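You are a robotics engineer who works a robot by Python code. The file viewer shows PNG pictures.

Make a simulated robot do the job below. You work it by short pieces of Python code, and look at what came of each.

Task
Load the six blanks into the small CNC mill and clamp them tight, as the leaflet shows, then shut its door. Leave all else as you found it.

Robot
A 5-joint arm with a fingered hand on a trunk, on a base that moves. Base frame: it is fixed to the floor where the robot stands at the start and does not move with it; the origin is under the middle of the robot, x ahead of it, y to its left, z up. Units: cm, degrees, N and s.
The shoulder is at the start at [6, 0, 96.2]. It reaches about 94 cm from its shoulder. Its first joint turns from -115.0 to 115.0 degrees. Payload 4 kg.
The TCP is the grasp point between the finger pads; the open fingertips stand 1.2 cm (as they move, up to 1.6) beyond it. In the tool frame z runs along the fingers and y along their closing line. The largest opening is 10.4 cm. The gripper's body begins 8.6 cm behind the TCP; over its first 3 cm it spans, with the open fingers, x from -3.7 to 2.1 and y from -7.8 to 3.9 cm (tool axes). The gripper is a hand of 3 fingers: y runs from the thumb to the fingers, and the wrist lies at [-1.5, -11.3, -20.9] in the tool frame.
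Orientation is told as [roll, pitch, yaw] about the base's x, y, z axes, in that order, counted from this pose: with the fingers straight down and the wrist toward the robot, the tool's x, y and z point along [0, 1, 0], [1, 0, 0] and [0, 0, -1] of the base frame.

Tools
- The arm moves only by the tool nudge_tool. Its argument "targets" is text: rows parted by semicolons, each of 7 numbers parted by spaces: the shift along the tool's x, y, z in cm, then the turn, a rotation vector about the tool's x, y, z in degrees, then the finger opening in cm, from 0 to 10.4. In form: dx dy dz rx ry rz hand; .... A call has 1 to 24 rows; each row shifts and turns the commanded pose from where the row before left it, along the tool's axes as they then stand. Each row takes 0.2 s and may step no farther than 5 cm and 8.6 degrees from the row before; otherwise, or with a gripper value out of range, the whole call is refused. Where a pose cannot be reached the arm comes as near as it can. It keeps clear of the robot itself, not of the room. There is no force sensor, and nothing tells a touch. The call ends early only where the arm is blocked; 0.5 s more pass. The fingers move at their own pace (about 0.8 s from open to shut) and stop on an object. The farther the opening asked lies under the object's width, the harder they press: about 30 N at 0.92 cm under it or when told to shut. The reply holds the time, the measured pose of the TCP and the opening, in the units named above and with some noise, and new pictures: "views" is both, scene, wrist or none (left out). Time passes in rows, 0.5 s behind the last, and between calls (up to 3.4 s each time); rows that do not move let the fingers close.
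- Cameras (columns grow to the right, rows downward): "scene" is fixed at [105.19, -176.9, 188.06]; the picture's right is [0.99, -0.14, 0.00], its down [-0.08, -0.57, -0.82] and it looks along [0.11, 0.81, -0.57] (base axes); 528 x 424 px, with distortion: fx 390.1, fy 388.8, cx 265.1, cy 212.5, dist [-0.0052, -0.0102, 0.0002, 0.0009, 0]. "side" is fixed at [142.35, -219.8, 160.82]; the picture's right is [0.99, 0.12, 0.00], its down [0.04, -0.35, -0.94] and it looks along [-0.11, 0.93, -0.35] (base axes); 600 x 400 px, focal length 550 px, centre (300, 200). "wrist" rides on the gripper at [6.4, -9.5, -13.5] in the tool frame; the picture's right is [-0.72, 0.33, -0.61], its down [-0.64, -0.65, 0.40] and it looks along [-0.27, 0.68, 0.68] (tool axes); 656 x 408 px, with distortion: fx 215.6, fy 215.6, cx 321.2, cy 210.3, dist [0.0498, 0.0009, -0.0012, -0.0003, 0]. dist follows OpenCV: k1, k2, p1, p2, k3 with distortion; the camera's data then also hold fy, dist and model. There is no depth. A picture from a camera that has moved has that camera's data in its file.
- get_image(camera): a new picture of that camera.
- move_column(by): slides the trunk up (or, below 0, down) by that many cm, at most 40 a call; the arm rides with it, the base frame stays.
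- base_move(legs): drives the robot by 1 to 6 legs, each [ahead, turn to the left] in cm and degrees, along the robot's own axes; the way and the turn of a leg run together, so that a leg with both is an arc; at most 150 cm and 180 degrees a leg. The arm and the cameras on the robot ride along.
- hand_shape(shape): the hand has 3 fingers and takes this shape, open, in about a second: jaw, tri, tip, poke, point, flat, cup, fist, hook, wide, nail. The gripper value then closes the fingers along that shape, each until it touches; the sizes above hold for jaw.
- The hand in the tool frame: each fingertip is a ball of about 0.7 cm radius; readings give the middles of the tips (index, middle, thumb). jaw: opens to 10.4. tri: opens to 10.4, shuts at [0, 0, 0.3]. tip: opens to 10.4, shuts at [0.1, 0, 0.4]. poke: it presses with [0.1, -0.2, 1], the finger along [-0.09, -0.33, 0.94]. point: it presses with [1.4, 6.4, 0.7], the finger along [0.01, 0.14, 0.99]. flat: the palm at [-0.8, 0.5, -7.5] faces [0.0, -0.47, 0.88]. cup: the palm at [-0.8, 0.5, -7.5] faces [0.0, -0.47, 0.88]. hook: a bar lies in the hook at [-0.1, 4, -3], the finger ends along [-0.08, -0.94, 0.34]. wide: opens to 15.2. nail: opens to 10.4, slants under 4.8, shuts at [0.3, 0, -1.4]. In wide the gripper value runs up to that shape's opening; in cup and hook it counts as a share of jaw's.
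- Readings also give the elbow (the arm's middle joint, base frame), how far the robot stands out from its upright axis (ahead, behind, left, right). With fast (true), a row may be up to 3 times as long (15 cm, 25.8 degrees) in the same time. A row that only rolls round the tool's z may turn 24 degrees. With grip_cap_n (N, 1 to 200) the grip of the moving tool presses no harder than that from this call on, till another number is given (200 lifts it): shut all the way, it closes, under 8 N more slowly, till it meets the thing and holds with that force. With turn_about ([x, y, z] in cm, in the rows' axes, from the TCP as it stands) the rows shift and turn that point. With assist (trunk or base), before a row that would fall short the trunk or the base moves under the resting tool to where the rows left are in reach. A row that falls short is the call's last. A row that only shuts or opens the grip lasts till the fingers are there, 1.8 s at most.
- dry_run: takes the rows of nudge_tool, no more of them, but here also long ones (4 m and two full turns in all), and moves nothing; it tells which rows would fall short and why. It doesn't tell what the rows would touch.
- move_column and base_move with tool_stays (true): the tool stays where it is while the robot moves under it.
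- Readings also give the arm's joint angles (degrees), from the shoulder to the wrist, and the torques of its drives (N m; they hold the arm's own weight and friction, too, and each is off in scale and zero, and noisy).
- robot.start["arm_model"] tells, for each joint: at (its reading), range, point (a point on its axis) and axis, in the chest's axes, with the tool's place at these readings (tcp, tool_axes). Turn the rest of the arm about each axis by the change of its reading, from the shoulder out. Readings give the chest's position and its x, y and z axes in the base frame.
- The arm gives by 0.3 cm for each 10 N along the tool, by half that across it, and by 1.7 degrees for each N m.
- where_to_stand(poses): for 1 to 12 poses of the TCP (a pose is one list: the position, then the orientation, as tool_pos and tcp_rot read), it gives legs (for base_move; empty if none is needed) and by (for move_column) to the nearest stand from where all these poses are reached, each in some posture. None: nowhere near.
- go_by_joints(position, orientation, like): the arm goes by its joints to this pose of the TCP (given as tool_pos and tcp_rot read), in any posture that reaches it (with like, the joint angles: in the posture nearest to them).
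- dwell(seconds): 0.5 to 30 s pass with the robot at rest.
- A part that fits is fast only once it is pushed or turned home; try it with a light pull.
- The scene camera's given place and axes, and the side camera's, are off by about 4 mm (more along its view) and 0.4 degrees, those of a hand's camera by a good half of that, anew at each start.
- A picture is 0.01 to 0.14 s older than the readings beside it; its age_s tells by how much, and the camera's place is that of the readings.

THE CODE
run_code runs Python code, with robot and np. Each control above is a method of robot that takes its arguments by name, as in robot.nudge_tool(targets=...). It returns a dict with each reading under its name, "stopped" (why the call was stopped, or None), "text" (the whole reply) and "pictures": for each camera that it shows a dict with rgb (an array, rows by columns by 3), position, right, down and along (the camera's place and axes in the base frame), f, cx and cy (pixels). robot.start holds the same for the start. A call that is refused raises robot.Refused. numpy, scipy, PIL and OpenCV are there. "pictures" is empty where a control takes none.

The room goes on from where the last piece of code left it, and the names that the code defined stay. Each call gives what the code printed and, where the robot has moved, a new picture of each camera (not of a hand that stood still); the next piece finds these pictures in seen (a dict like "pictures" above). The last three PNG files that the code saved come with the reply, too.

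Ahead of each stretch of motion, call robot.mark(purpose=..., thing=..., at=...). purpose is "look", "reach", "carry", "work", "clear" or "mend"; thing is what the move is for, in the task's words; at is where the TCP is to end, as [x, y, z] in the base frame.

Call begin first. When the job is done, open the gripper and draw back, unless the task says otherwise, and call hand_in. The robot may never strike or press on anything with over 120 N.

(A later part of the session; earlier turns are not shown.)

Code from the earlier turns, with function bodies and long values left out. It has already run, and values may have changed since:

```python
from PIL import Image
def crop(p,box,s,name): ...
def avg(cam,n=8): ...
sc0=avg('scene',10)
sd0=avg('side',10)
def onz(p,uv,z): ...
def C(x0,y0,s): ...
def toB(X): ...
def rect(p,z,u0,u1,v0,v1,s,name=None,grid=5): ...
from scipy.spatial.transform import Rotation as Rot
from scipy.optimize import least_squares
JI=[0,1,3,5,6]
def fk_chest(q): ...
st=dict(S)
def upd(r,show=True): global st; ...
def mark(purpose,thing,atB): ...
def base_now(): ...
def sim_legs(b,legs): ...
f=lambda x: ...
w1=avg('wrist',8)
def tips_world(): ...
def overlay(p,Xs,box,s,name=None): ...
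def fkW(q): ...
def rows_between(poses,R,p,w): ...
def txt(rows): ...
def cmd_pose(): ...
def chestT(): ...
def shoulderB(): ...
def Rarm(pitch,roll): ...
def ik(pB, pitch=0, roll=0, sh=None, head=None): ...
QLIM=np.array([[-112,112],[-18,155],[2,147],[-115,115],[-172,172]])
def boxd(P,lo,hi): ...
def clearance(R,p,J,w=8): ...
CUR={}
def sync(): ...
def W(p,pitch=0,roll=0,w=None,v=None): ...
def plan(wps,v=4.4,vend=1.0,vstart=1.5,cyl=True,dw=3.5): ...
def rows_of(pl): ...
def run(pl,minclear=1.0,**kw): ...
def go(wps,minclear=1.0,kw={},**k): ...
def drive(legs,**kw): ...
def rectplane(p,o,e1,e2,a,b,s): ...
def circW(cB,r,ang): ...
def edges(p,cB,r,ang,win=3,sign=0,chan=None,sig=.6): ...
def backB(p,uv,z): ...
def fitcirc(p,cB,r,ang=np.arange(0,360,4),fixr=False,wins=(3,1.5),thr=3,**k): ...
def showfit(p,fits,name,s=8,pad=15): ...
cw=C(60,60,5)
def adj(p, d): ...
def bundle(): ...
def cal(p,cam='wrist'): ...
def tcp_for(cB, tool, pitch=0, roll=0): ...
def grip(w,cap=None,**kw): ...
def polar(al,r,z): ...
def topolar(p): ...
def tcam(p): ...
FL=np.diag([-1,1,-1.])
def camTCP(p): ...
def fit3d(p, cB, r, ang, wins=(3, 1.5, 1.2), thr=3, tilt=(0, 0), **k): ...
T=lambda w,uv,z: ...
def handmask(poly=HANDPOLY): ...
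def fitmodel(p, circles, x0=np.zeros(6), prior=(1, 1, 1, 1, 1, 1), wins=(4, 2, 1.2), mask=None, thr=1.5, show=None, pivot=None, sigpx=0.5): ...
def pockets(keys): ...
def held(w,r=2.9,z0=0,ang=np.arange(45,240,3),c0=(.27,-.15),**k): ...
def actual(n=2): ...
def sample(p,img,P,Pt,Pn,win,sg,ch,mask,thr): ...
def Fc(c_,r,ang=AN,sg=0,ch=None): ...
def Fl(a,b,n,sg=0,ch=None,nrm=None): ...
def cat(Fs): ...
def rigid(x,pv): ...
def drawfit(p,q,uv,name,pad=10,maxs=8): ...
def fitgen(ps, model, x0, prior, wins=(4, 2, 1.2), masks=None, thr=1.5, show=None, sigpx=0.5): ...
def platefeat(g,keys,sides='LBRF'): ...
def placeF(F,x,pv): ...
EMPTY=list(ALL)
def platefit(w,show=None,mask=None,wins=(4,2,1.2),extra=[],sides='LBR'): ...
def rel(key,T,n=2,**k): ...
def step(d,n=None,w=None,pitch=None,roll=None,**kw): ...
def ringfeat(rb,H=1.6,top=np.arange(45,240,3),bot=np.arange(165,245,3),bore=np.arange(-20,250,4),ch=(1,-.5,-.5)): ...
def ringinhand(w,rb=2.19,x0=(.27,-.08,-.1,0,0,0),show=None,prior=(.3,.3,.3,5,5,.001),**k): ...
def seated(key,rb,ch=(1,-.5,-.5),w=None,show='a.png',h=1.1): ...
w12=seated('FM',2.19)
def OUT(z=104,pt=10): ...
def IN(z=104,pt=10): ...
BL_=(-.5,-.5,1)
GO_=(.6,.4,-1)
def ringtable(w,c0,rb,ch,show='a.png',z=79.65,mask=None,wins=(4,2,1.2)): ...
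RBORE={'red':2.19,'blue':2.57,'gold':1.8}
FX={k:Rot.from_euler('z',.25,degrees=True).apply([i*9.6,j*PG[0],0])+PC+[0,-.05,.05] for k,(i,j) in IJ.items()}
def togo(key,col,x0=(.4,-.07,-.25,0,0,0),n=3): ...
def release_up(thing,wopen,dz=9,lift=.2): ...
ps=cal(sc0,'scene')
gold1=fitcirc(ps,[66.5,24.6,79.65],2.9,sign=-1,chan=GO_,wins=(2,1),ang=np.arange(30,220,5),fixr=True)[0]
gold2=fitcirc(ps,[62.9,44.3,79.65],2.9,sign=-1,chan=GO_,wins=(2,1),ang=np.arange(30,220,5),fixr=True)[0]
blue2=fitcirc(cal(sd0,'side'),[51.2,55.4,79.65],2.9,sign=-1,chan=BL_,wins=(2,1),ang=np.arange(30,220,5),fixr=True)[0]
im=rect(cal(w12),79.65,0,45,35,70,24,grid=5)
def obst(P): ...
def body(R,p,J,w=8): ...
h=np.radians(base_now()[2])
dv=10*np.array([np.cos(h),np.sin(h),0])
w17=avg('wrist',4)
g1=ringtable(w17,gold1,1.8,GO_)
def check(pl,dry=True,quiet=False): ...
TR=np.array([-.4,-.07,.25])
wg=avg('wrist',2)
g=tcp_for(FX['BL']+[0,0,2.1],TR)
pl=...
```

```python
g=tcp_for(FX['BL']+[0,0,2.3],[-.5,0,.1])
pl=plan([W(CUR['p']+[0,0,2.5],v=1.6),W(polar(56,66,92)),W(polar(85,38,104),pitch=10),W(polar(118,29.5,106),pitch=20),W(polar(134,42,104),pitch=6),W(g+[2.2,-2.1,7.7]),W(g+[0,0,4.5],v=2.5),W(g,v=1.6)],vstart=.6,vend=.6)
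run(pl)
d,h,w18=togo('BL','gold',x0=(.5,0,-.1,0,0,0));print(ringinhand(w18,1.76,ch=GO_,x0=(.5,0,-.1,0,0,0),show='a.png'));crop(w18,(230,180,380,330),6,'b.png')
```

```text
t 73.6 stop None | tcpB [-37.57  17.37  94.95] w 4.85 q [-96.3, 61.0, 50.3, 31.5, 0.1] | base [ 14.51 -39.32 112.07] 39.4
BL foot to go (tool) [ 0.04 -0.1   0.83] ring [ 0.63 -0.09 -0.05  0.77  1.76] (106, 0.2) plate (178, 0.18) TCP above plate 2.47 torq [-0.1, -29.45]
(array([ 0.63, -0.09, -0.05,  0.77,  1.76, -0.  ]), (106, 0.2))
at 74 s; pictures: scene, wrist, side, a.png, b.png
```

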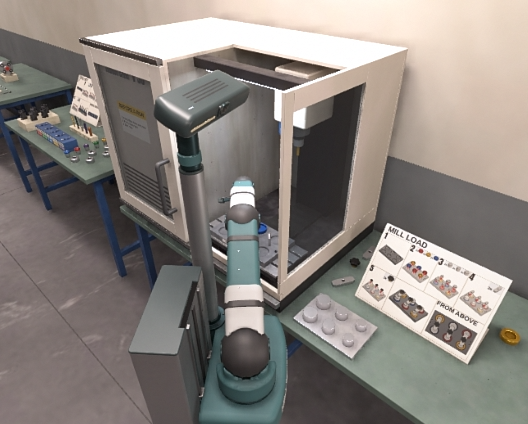

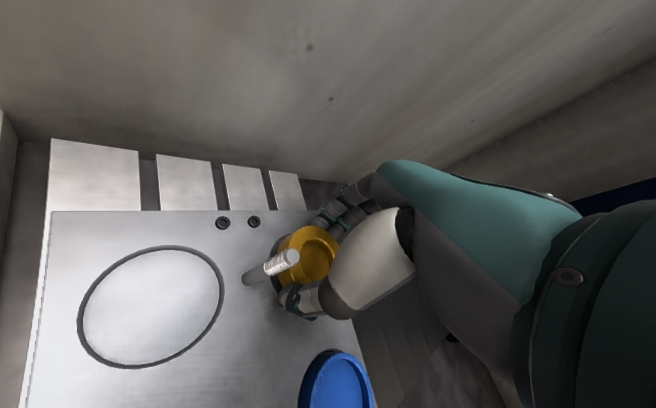

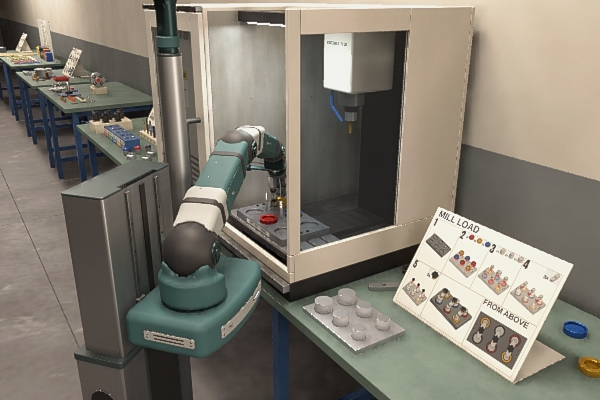

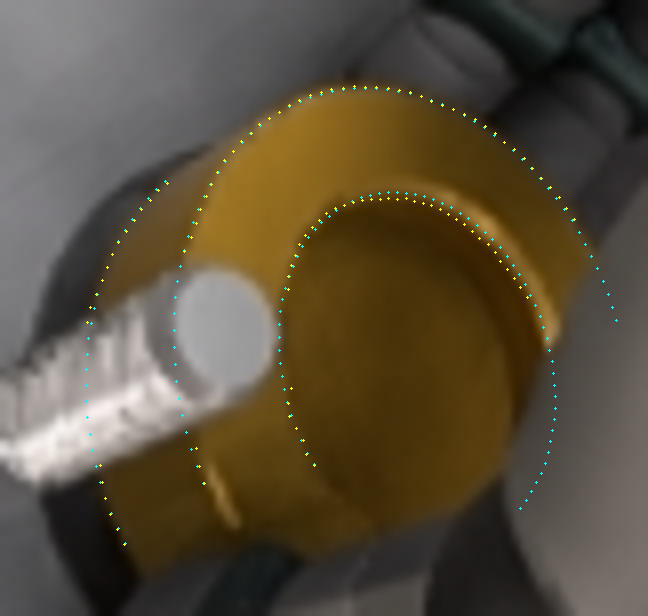

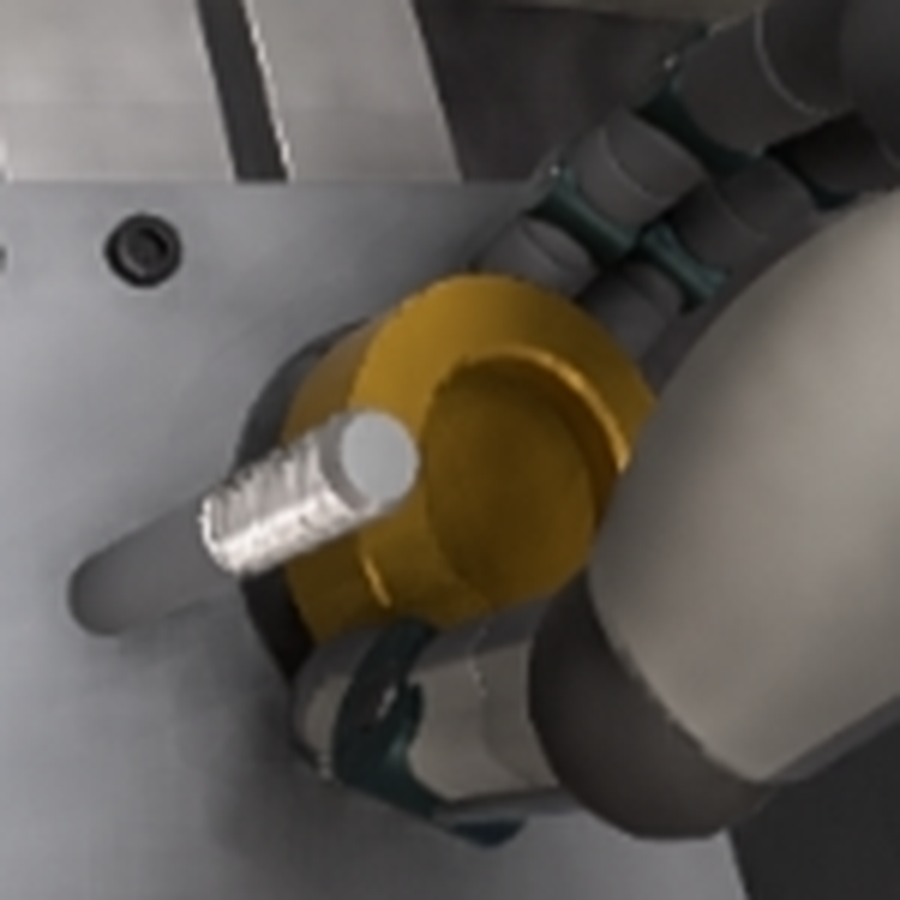

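```python
def insert(key,col,d,x0,hend=1.38):
    step([d[0],d[1],d[2]+.2],2)
    d,h,w=togo(key,col,x0=x0)
    if np.hypot(*d[:2])<.16:
        step([d[0],d[1],hend-h],2);d,h,w=togo(key,col,x0=x0)
    crop(w,(230,180,380,330),6,'b.png');return w
w19=insert('BL','gold',d,(.6,-.05,-.05,0,0,0))
```

```text
t 74.4 stop None | tcpB [-37.7   17.38  94.17] w 4.85 q [-96.4, 61.4, 50.7, 30.8, 0.2] | base [ 14.51 -39.32 112.07] 39.4
BL foot to go (tool) [-0.11  0.06  0.24] ring [ 0.61 -0.13  0.02  0.4   1.99] (100, 0.19) plate (174, 0.18) TCP above plate 1.82 torq [-0.5, -29.36]
t 75.5 stop None | tcpB [-37.47  17.33  93.86] w 4.85 q [-96.3, 61.7, 50.8, 30.3, 0.1] | base [ 14.51 -39.32 112.08] 39.4
BL foot to go (tool) [-0.03  0.06 -0.05] ring [ 0.57 -0.2   0.12  0.11  1.31] (102, 0.2) plate (170, 0.16) TCP above plate 1.43 torq [-0.05, -26.86]
at 76 s; pictures: scene, wrist, side, b.png
```

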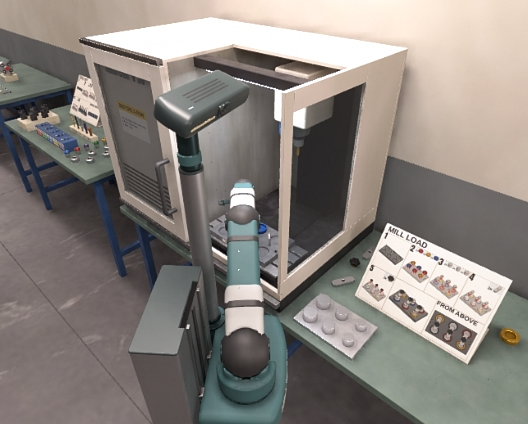

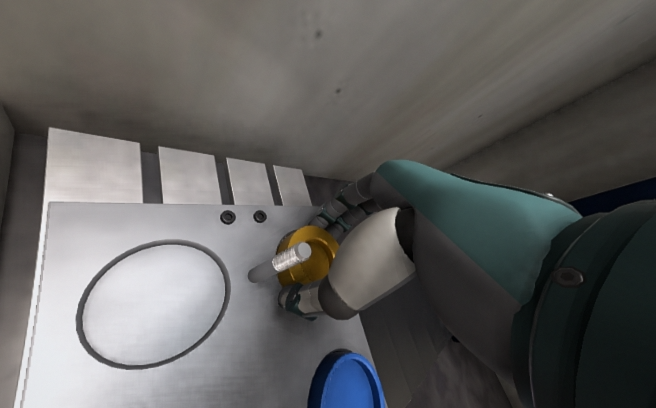

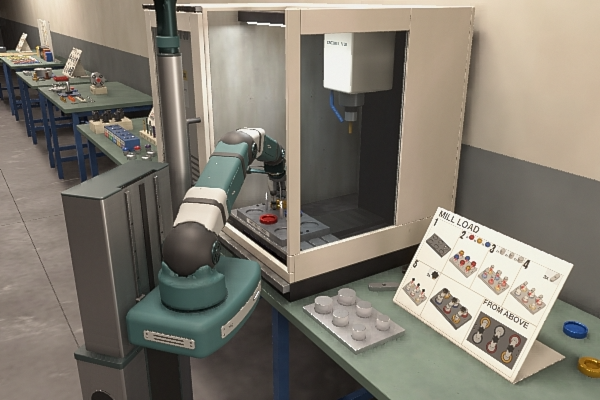

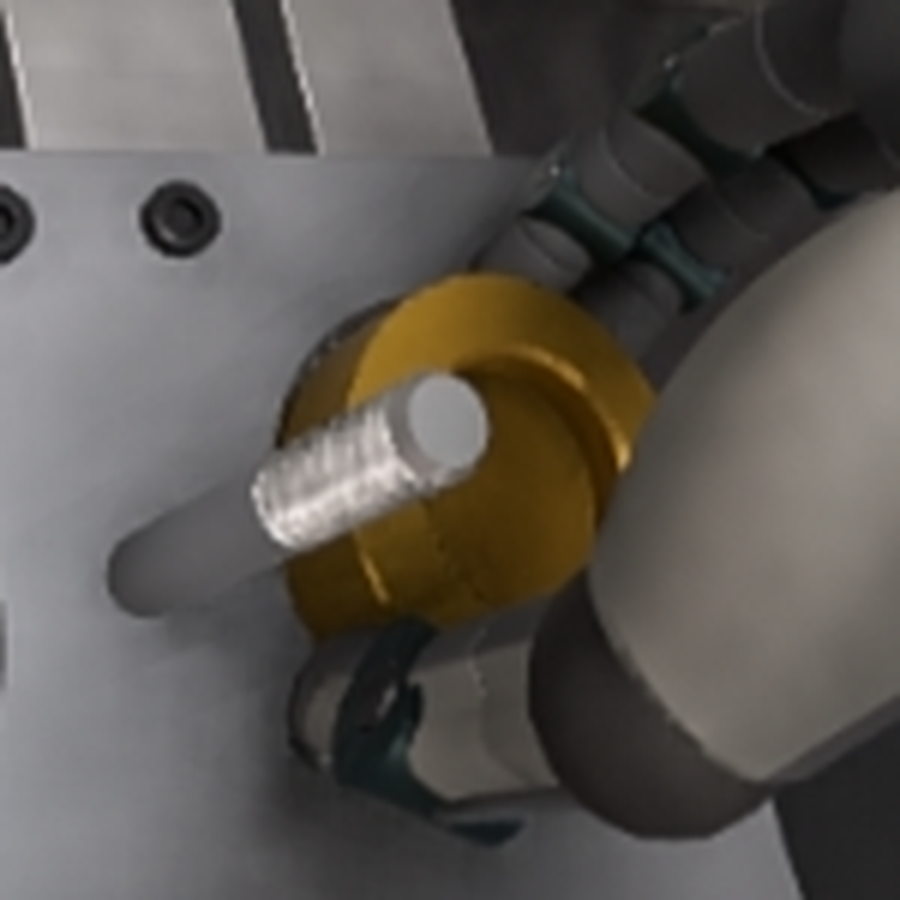

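```python
release_up('gold ring',6.6)
EMPTY.remove('BL')
w20=seated('BL',1.76,GO_);crop(w20,(150,170,350,370),5,'b.png')
```

```text
t 77.9 stop None | tcpB [-37.38  17.51 102.55] w 6.7 q [-96.2, 56.8, 45.7, 40.4, 0.0] | base [ 14.51 -39.32 112.07] 39.4
BL plate [ 0.06  0.07 -0.05 -0.86 -0.13  0.22] (189, 0.18) ring top off centre [ 0.01 -0.07  1.28] tilt [2.06 0.44] (147, 0.22)
at 78 s; pictures: scene, wrist, side, a.png, b.png
```

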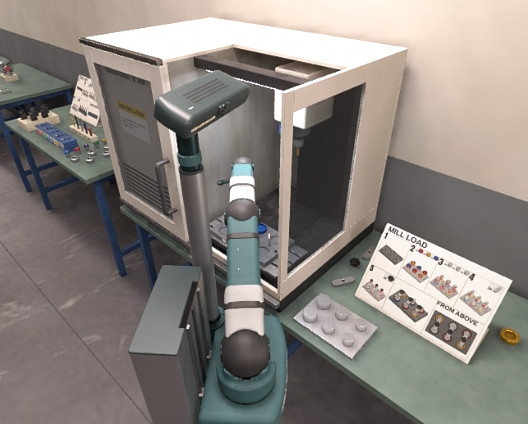

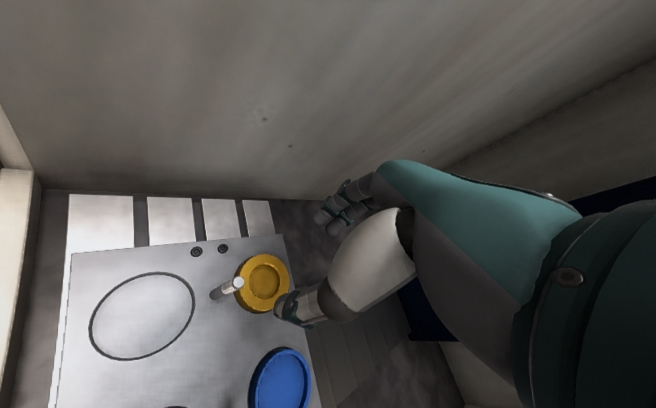

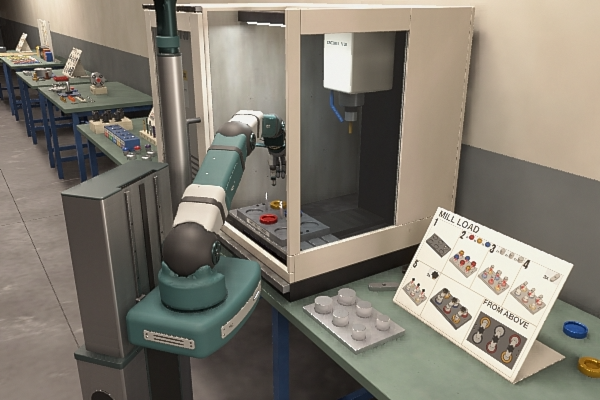

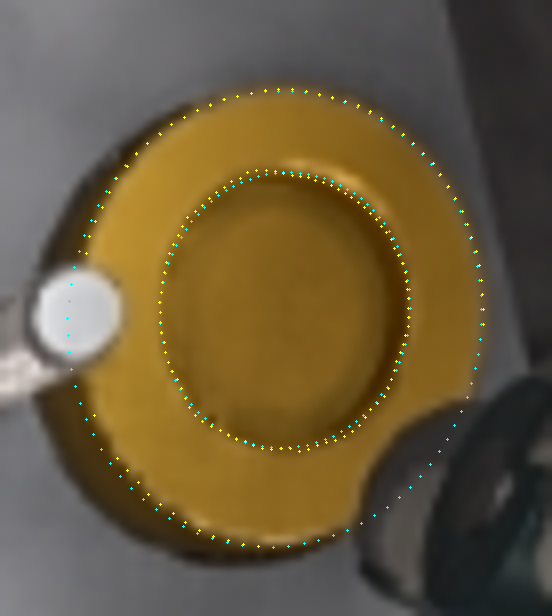

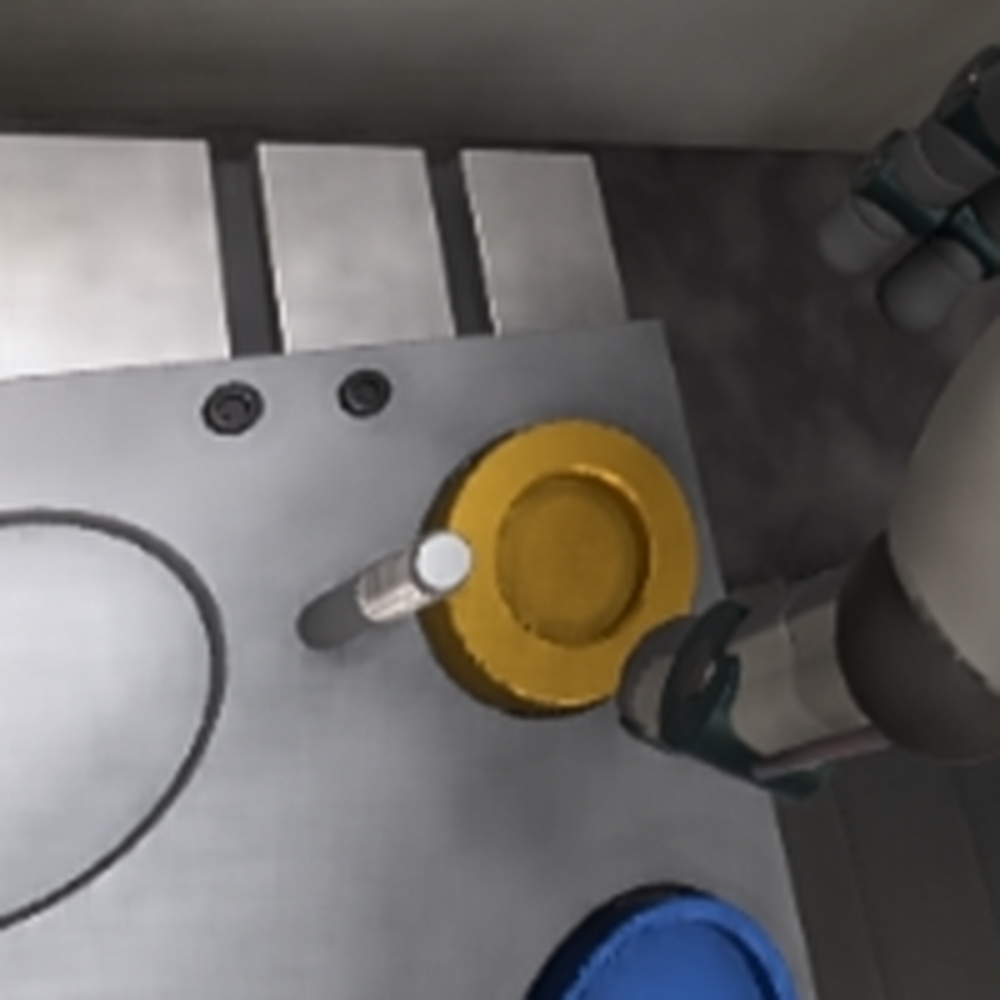

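```python
print('leg foot',toB(onz(cal(w1),cw(893,1103),0)),'table FR',toB(onz(cal(w1),cw(1232,1001),78.05)),'BR',toB(onz(cal(w17),C(0,0,2)(581,116),78.05)))
def legpath(b,legs,n=12):
    out=[np.array(b,float)]
    for L,t in legs:
        s=out[-1];out+=[sim_legs(s,[[L*f,t*f]]) for f in np.linspace(0,1,n+1)[1:]]
    return np.array(out)
LEGS=np.array([[-14,5.5],[-102,5.5],[72,5.5],[72,61]])
def basecheck(legs,q=None):
    P=legpath(base_now(),legs);dl=min(np.linalg.norm(P[:,:2]-l,axis=1).min() for l in LEGS)-32.6-2.8
    q=np.array([st['joint angles'][j] for j in JI]) if q is None else q;R,p,J=fk_chest(q);cl=[]
    for x,y,h in P:
        Rz=Rot.from_euler('z',h,degrees=True).as_matrix();o=np.array([x,y,st['chest position'][2]]);cl.append(clearance(Rz@R,Rz@p+o,J[1:4]@Rz.T+o,CUR['w']))
    print('end',P[-1],'legs clear %.1f'%dl,'arm clear',min(cl));return dl,min(cl)[0]
mark('reach','blue ring',[60,48,100])
pl=plan([W(polar(135,55,104),w=7.8),W(polar(133,41,104.5),pitch=7),W(polar(118,29.5,106.5),pitch=20),W(polar(98,38,110),pitch=3)],vend=1.5);check(pl);run(pl)
b=base_now();legs=[[10,-b[2]],[46,0],[41*np.radians(85),85]];print(basecheck(legs))
e=legpath(b,legs)[-1];sh=np.array([e[0]+6*np.cos(np.radians(e[2])),e[1]+6*np.sin(np.radians(e[2])),112])
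for z in (79.7,86,95,105,112):
    R,q,J=ik(np.r_[blue2[:2],z],0,0,sh,e[2]);print(z,q,clearance(R,np.r_[blue2[:2],z],J))
```

```text
leg foot [72.1   4.13  0.  ] table FR [76.82 -1.46 78.05] BR [76.71 66.94 78.05]
17 rows; q [-96. -18.  56.  15.   0.] [-56.  51. 139.  41.   0.] ok clear 1.9 ('right wall', 'finger', 10) every row is in reach
t 81.7 stop None | tcpB [ 13.39   2.13 109.8 ] w 7.8 q [-56.4, -14.7, 134.4, 26.4, 0.1] | base [ 14.51 -39.32 112.07] 39.4
end [110.59   1.41  85.  ] legs clear 3.4 arm clear (np.float64(10.44115327872126), 'right wall', 'cam')
(np.float64(3.4033325419533655), np.float64(10.44115327872126))
79.7 [-54.93  75.72  47.2   20.08   0.  ] (np.float64(4.998627483922782), 'wall', 'finger')
86 [-54.93  68.23  51.26  23.51   0.  ] (np.float64(3.5874409995742376), 'leaflet', 'cam')
95 [-54.93  60.18  51.65  31.17   0.  ] (np.float64(4.207329429925588), 'leaflet', 'cam')
105 [-54.93  55.3   44.46  43.24   0.  ] (np.float64(4.998627483922782), 'wall', 'finger')
112 [-54.93  56.44  31.07  55.48   0.  ] (np.float64(4.998627483922782), 'wall', 'finger')
at 82 s; pictures: scene, wrist, side
```

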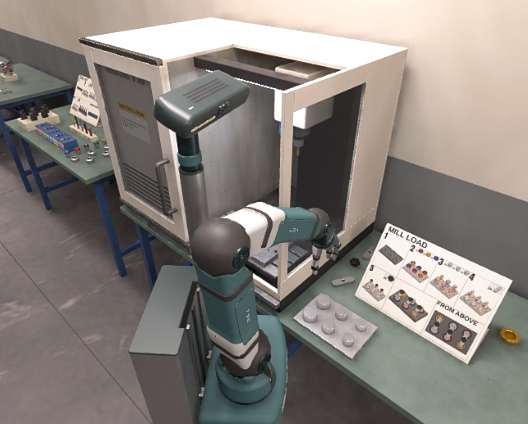

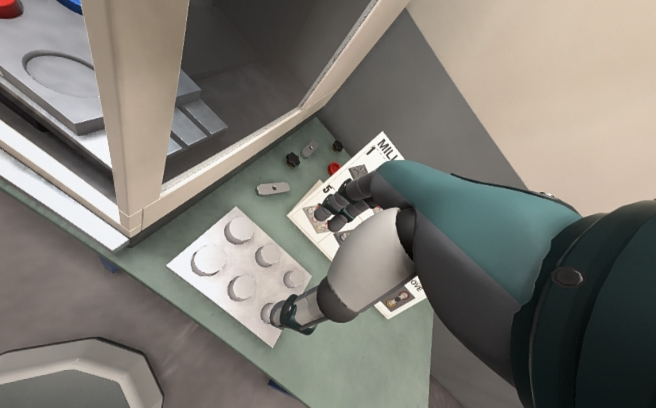

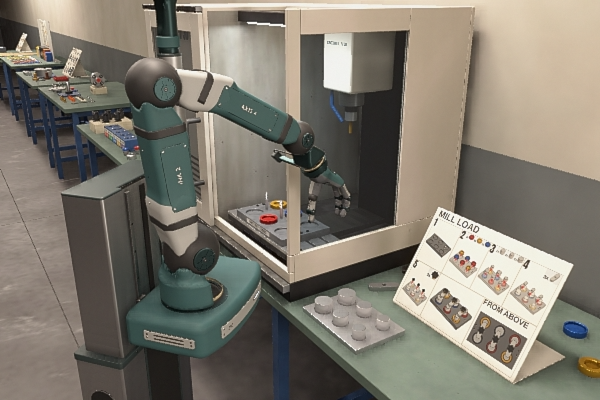

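```python
w21=avg('wrist',6)
LEGS=np.array([[-14,5.5],[-102,5.5],[73.5,6],[73.5,61]])
drive([[10,-b[2]],[46,0]])
b=base_now();goal=np.array([112,1.5])
def f(x): return np.r_[sim_legs(b,[[x[0],0],[x[1],x[2]]])[:2]-goal,(x[0])*.3]
x=least_squares(f,[0,60,85]).x;legs=[[x[1],x[2]]];print(x,basecheck(legs))
assert basecheck(legs)[0]>2.5
drive(legs)
print(shoulderB(),topolar(blue2))
w22=avg('wrist',6);crop(w22,(0,0,656,408),2,'a.png')
```

```text
t 86.3 stop None | tcpB [ 96.43  -5.16 109.9 ] w 7.8 q [-56.4, -14.6, 134.4, 26.3, 0.0] | base [ 70.02 -36.74 111.82] -1.6
end [112.     1.5   86.26] legs clear 3.4 arm clear (np.float64(21.885270843487714), 'leaflet', 'finger')
[ 0.   62.76 87.86] (np.float64(3.362094886596897), np.float64(21.885270843487714))
end [112.     1.5   86.26] legs clear 3.4 arm clear (np.float64(21.885270843487714), 'leaflet', 'finger')
t 90.4 stop None | tcpB [ 81.34  29.19 109.89] w 7.8 q [-56.4, -14.6, 134.4, 26.3, 0.0] | base [111.88   1.13 112.06] 85.7
[112.06   7.14 112.06] (np.float64(141.35390941445598), np.float64(77.8722873837185))
at 90 s; pictures: scene, wrist, side, a.png
```

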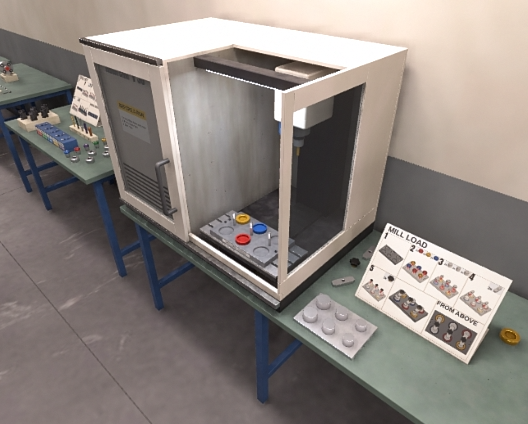

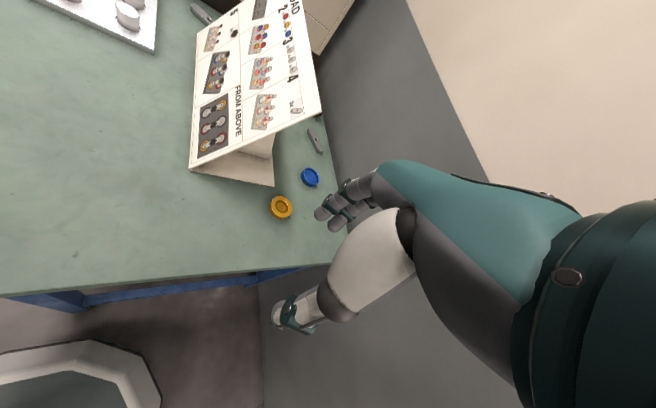

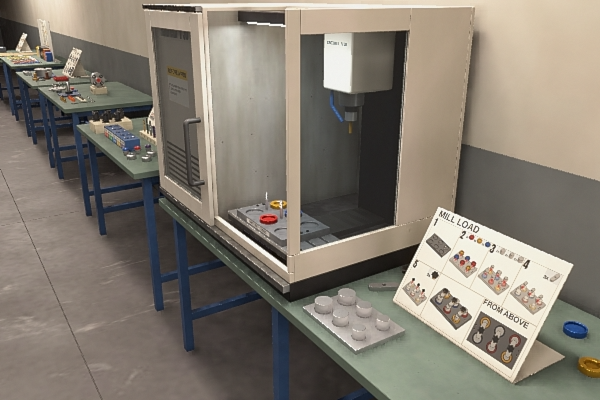

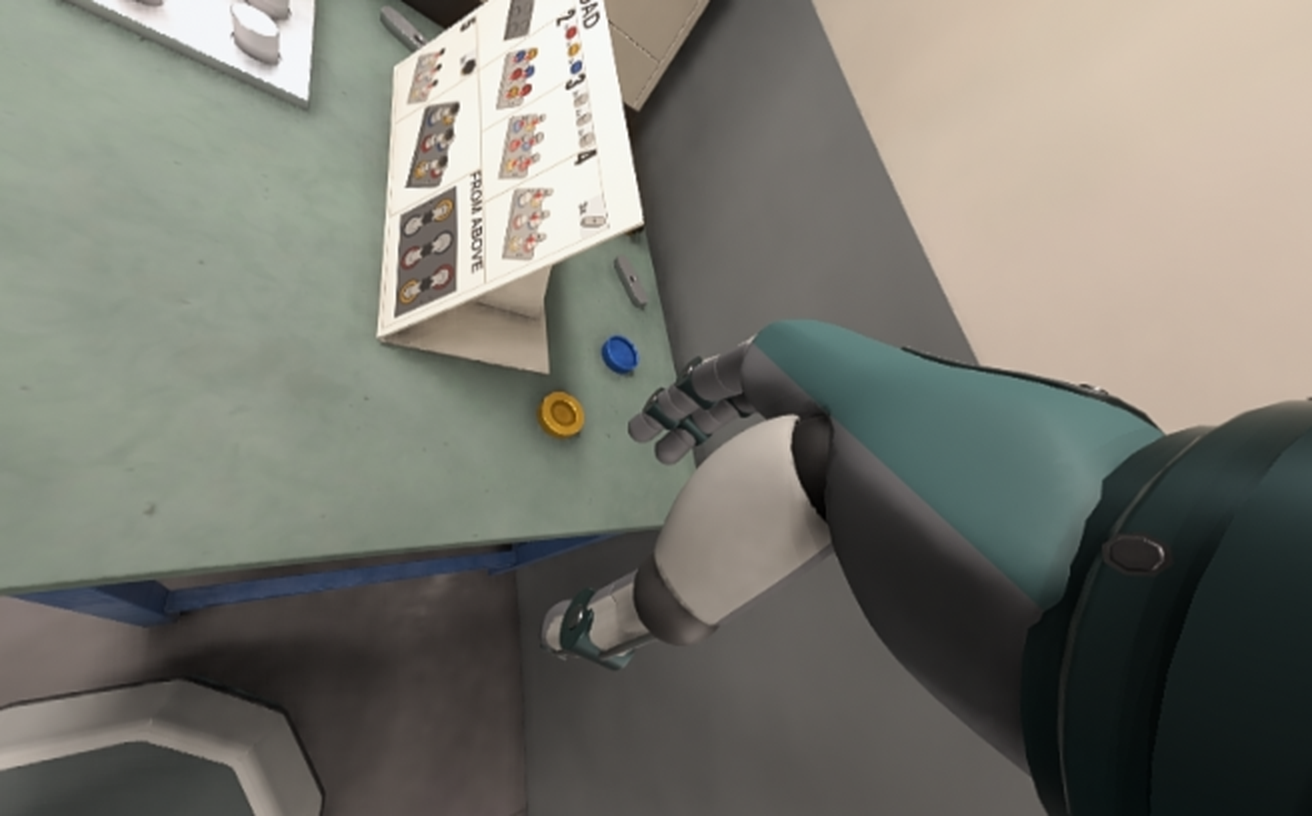

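```python
b2=ringtable(w22,blue2,2.55,BL_,show=None);g2=ringtable(w22,gold2,1.76,GO_,show=None)
g=tcp_for(np.r_[(b2[:2]+blue2[:2])/2,86],[-.3,-.05,0]);al,r=topolar(g);mark('reach','blue ring',g)
pl=plan([W(polar(al,62,104)),W(polar(al,r-.8,98)),W(g,v=3)]);print(check(pl));run(pl,minclear=2)
w23=avg('wrist',6);b2=ringtable(w23,b2,2.55,BL_,show=None);crop(w23,(0,0,400,330),3,'a.png');rect(cal(w23),79.0,0,62,35,70,20,'b.png')
```

```text
ring [51.41 55.61 79.67] (75, 0.17)
ring [62.72 44.3  79.69] (161, 0.12)
15 rows; q [-56. -11.  47.  19.   0.] [-54.  70. 132.  34.   0.] ok clear 1.8 ('leaflet', 'cam', 12) every row is in reach
(True, np.float64(1.7861182545731404))
Traceback (most recent call last):
  File "code43", line 3, in <module>
    pl=plan([W(polar(al,62,104)),W(polar(al,r-.8,98)),W(g,v=3)]);print(check(pl));run(pl,minclear=2)
                                                                                  ~~~^^^^^^^^^^^^^^^
  File "code12", line 78, in run
    assert ok and cl>minclear,('not run',ok,cl)
           ^^^^^^^^^^^^^^^^^^
AssertionError: ('not run', True, np.float64(1.7861182545731404))
at 90 s; pictures: scene, wrist, side
```

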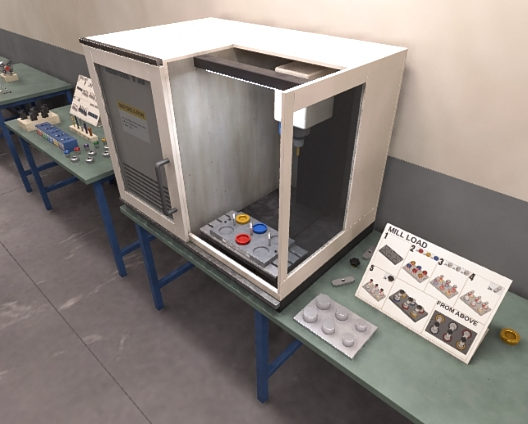

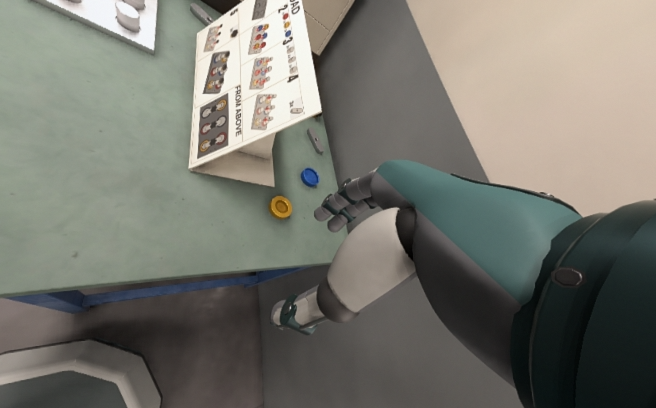

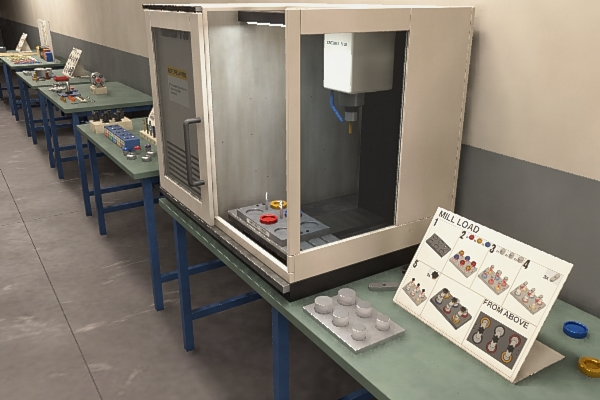

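```python
g[2]=85
pl=plan([W(polar(al-1.5,62,104)),W(polar(al-1.6,r-.5,97)),W(polar(al-1.2,r,89),v=3.5),W(g,v=2.5)]);print(check(pl));run(pl,minclear=2)
w23=avg('wrist',6);b2=ringtable(w23,b2,2.55,BL_,show=None);crop(w23,(0,0,400,330),3,'a.png');rect(cal(w23),79.0,0,62,35,70,20,'b.png')
```

```text
15 rows; q [-56. -11.  46.  19.   0.] [-53.  72. 132.  34.   0.] ok clear 3.2 ('leaflet', 'cam', 12) every row is in reach
(True, np.float64(3.238486983765937))
t 93.9 stop None | tcpB [51.26 55.61 84.9 ] w 7.8 q [-54.7, 71.6, 46.1, 25.5, 0.1] | base [111.88   1.13 112.07] 85.7
ring [51.48 55.38 79.62] (126, 0.29)
at 94 s; pictures: scene, wrist, side, a.png, b.png
```

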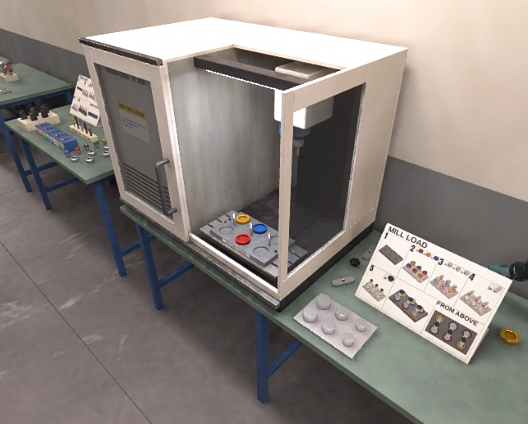

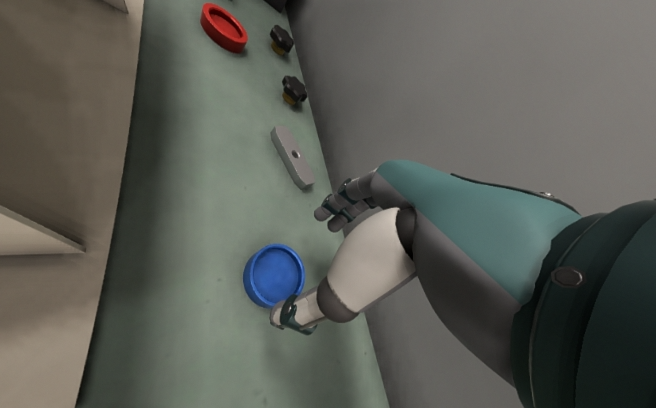

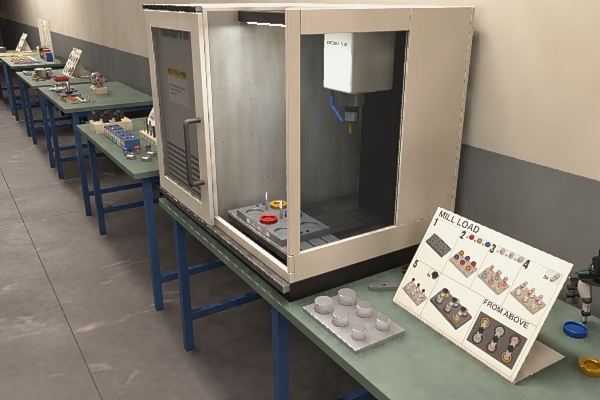

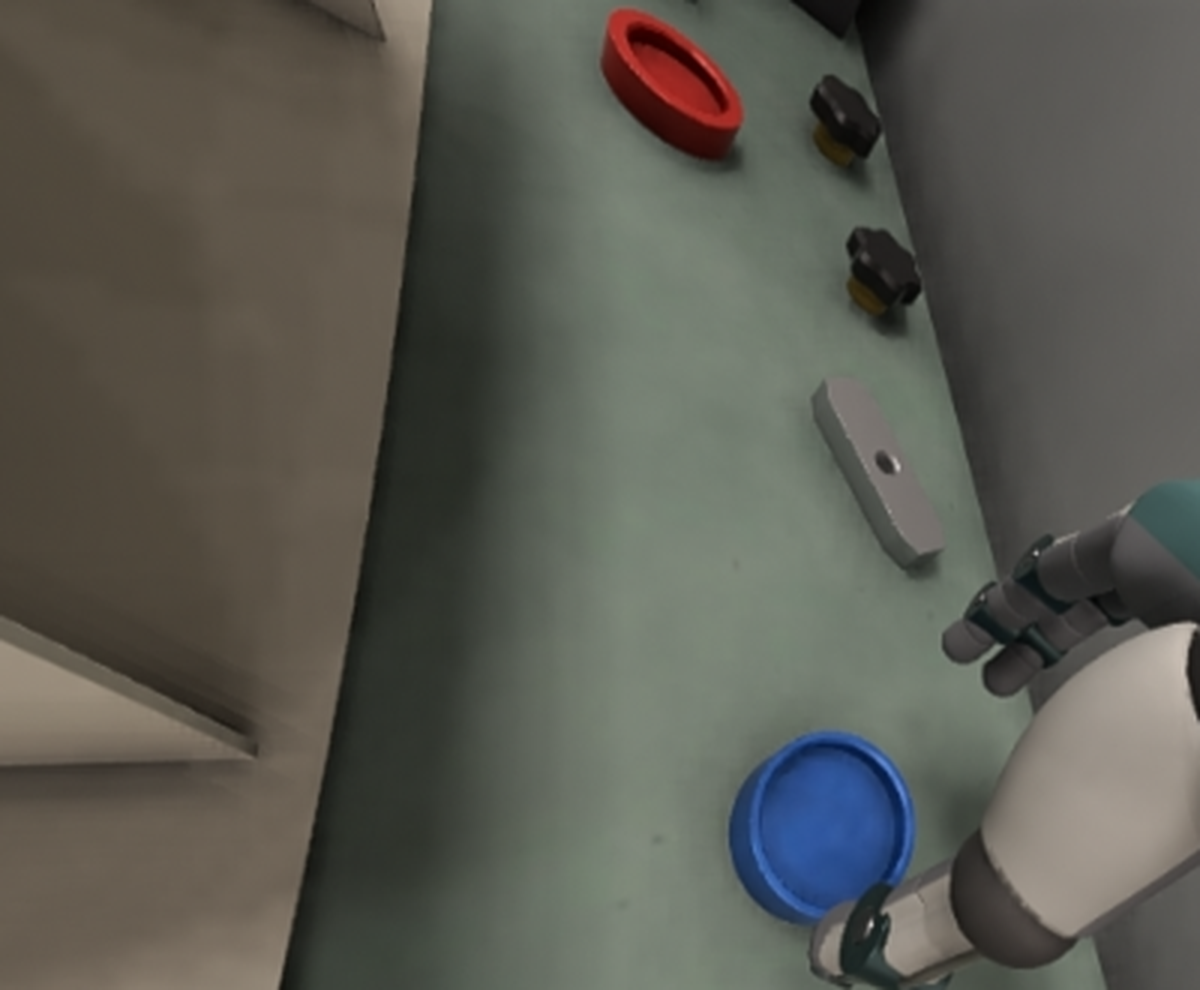

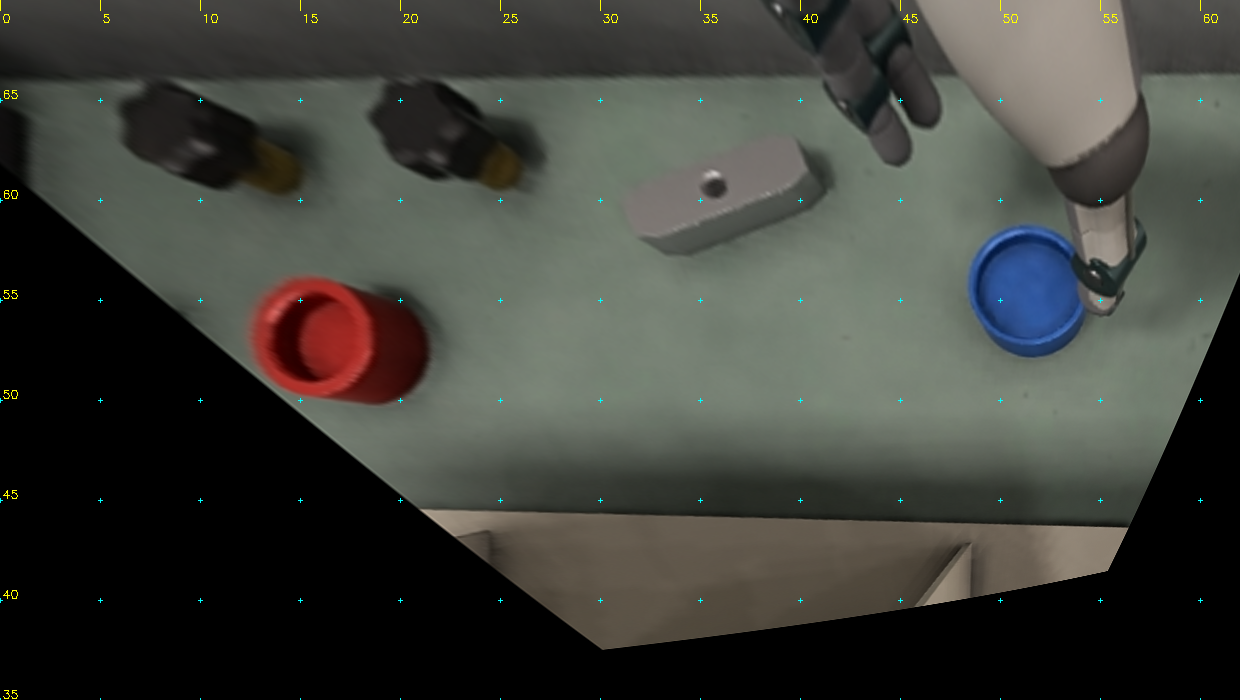

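```python
g=tcp_for(np.r_[b2[:2],79.85],[-.3,-.05,0]);mark('reach','blue ring',g)
go([W(g,v=2,w=7.4)],vend=.6)
w24=avg('wrist',4)
grip(4.5,15);wg=avg('wrist',2);print(ringinhand(wg,2.55,ch=BL_,x0=(.35,-.05,-.2,0,0,0)))
assert 4.7<st['width']<5.5
al,r=topolar(CUR['p']);mark('carry','blue ring',FX['FL']+[0,0,2.3])
pl=plan([W(CUR['p']+[0,0,2.5],v=1.6),W(polar(al-1.3,r,89),v=3.5),W(polar(al-1.7,r-.5,97)),W(polar(al-1.5,62,103)),W(polar(al,38,104))],vstart=.6,vend=1.5);print(check(pl));run(pl,minclear=2)
print(ringinhand(avg('wrist',2),2.55,ch=BL_,x0=(.35,-.05,-.2,0,0,0)),st['width'])
b=base_now();goal=np.array([7,-47.5,42])
f=lambda x:np.r_[sim_legs(b,[[-x[0],-b[2]],[-x[1],0],[-x[2],42]])[:2]-goal[:2],(x[0]-62)*.5]
x=least_squares(f,[62,40,28]).x;legs=[[-x[0],-b[2]],[-x[1],0],[-x[2],42]];print(legs,basecheck(legs))
```

```text
t 95.8 stop None | tcpB [51.42 55.24 79.87] w 7.38 q [-54.8, 77.1, 43.9, 22.2, 0.2] | base [111.88   1.13 112.06] 85.7
t 97.1 stop None | tcpB [51.37 55.26 79.87] w 4.98 q [-54.8, 77.2, 43.6, 22.4, 0.2] | base [111.88   1.13 112.06] 85.7
tips [[0.53, 3.05, 0.39], [-1.09, 3.28, 0.4], [0.02, -3.42, 0.26]]
(array([ 0.46,  0.14, -0.56,  0.42, -0.72,  0.  ]), (135, 0.22))
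17 rows; q [-55. -10.  45.  10.   0.] [-53.  76. 142.  32.   0.] ok clear 3.1 ('leaflet', 'cam', 4) every row is in reach
(True, np.float64(3.063010625757901))
t 100.9 stop None | tcpB [ 82.41  30.4  104.29] w 4.92 q [-53.9, -10.5, 142.4, 10.8, 0.4] | base [111.88   1.13 112.06] 85.7
(array([ 0.55,  0.03, -0.55, -0.61,  0.1 , -0.  ]), (130, 0.25)) 4.92
end [  7.  -47.5  42. ] legs clear 3.3 arm clear (np.float64(5.558130867474451), 'right wall', 'finger')
[[np.float64(-62.0), np.float64(-85.7)], [np.float64(-36.75438775293873), 0], [np.float64(-29.345310262652344), 42]] (np.float64(3.2838431152532452), np.float64(5.558130867474451))
at 101 s; pictures: scene, wrist, side
```

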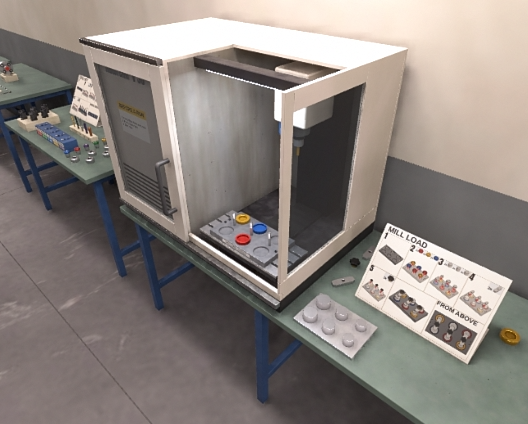

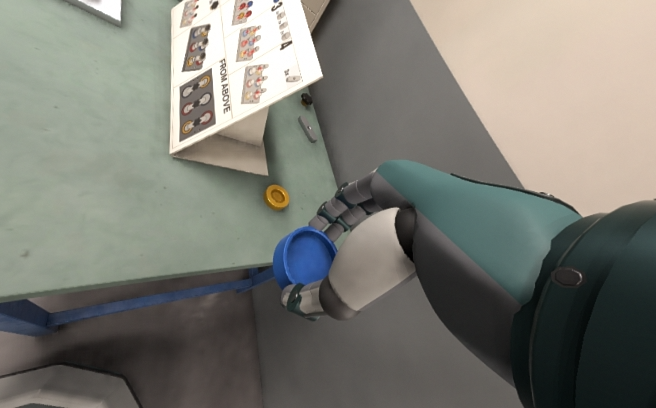

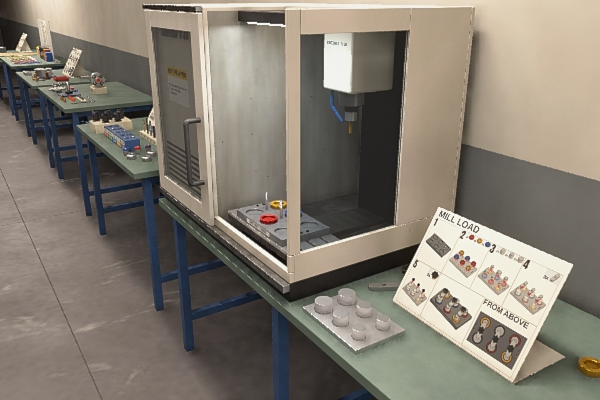

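```python
drive(legs)
wq=avg('wrist',2);y,_=ringinhand(wq,2.55,ch=BL_,x0=(.5,0,-.4,0,0,0));print(y,st['width']);assert abs(st['width']-4.9)<.2
TRn=FL@y[:3]
g=tcp_for(FX['FL']+[0,0,2.2],TRn);ap,rp=topolar([-2.5,.3,0]);al,r=topolar(g);print(al,r,ap,rp,topolar(CUR['p']))
pl=plan([W(polar(ap,33,105),pitch=10),W(polar(al-4,44,104),pitch=3),W(polar(al,r-3,102.3)),W(g+[0,0,4.5],v=2.5),W(g,v=1.6)],vend=.6);print(check(pl));run(pl,minclear=2)
d,h,w25=togo('FL','blue',x0=y);crop(w25,(230,180,380,330),6,'b.png')
```

```text
t 109.3 stop None | tcpB [  6.42  -8.3  104.25] w 4.86 q [-53.9, -10.4, 142.3, 11.1, 0.1] | base [  8.14 -49.6  112.03] 43.5
[ 0.54  0.1  -0.63 -0.84 -0.68 -0.  ] 4.86
133.30532843262088 73.40249816102545 108.50161376377396 48.39363521191456 (np.float64(99.82315347907172), np.float64(37.79773856874591))
18 rows; q [-88. -15.  65.  15.   0.] [-56.  52. 143.  30.   0.] ok clear 6.8 ('right wall', 'finger', 0) every row is in reach
(True, np.float64(6.822183045831928))
t 113.3 stop None | tcpB [-37.56   7.84  95.33] w 4.84 q [-88.5, 52.4, 66.0, 24.8, 0.4] | base [  8.16 -49.58 112.04] 43.5
FL foot to go (tool) [-0.29  0.03  0.65] ring [ 0.49  0.   -0.52 -0.78  0.33] (129, 0.21) plate (32, 0.1) TCP above plate 2.77 torq [-0.18, -27.85]
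at 113 s; pictures: scene, wrist, side, b.png
```

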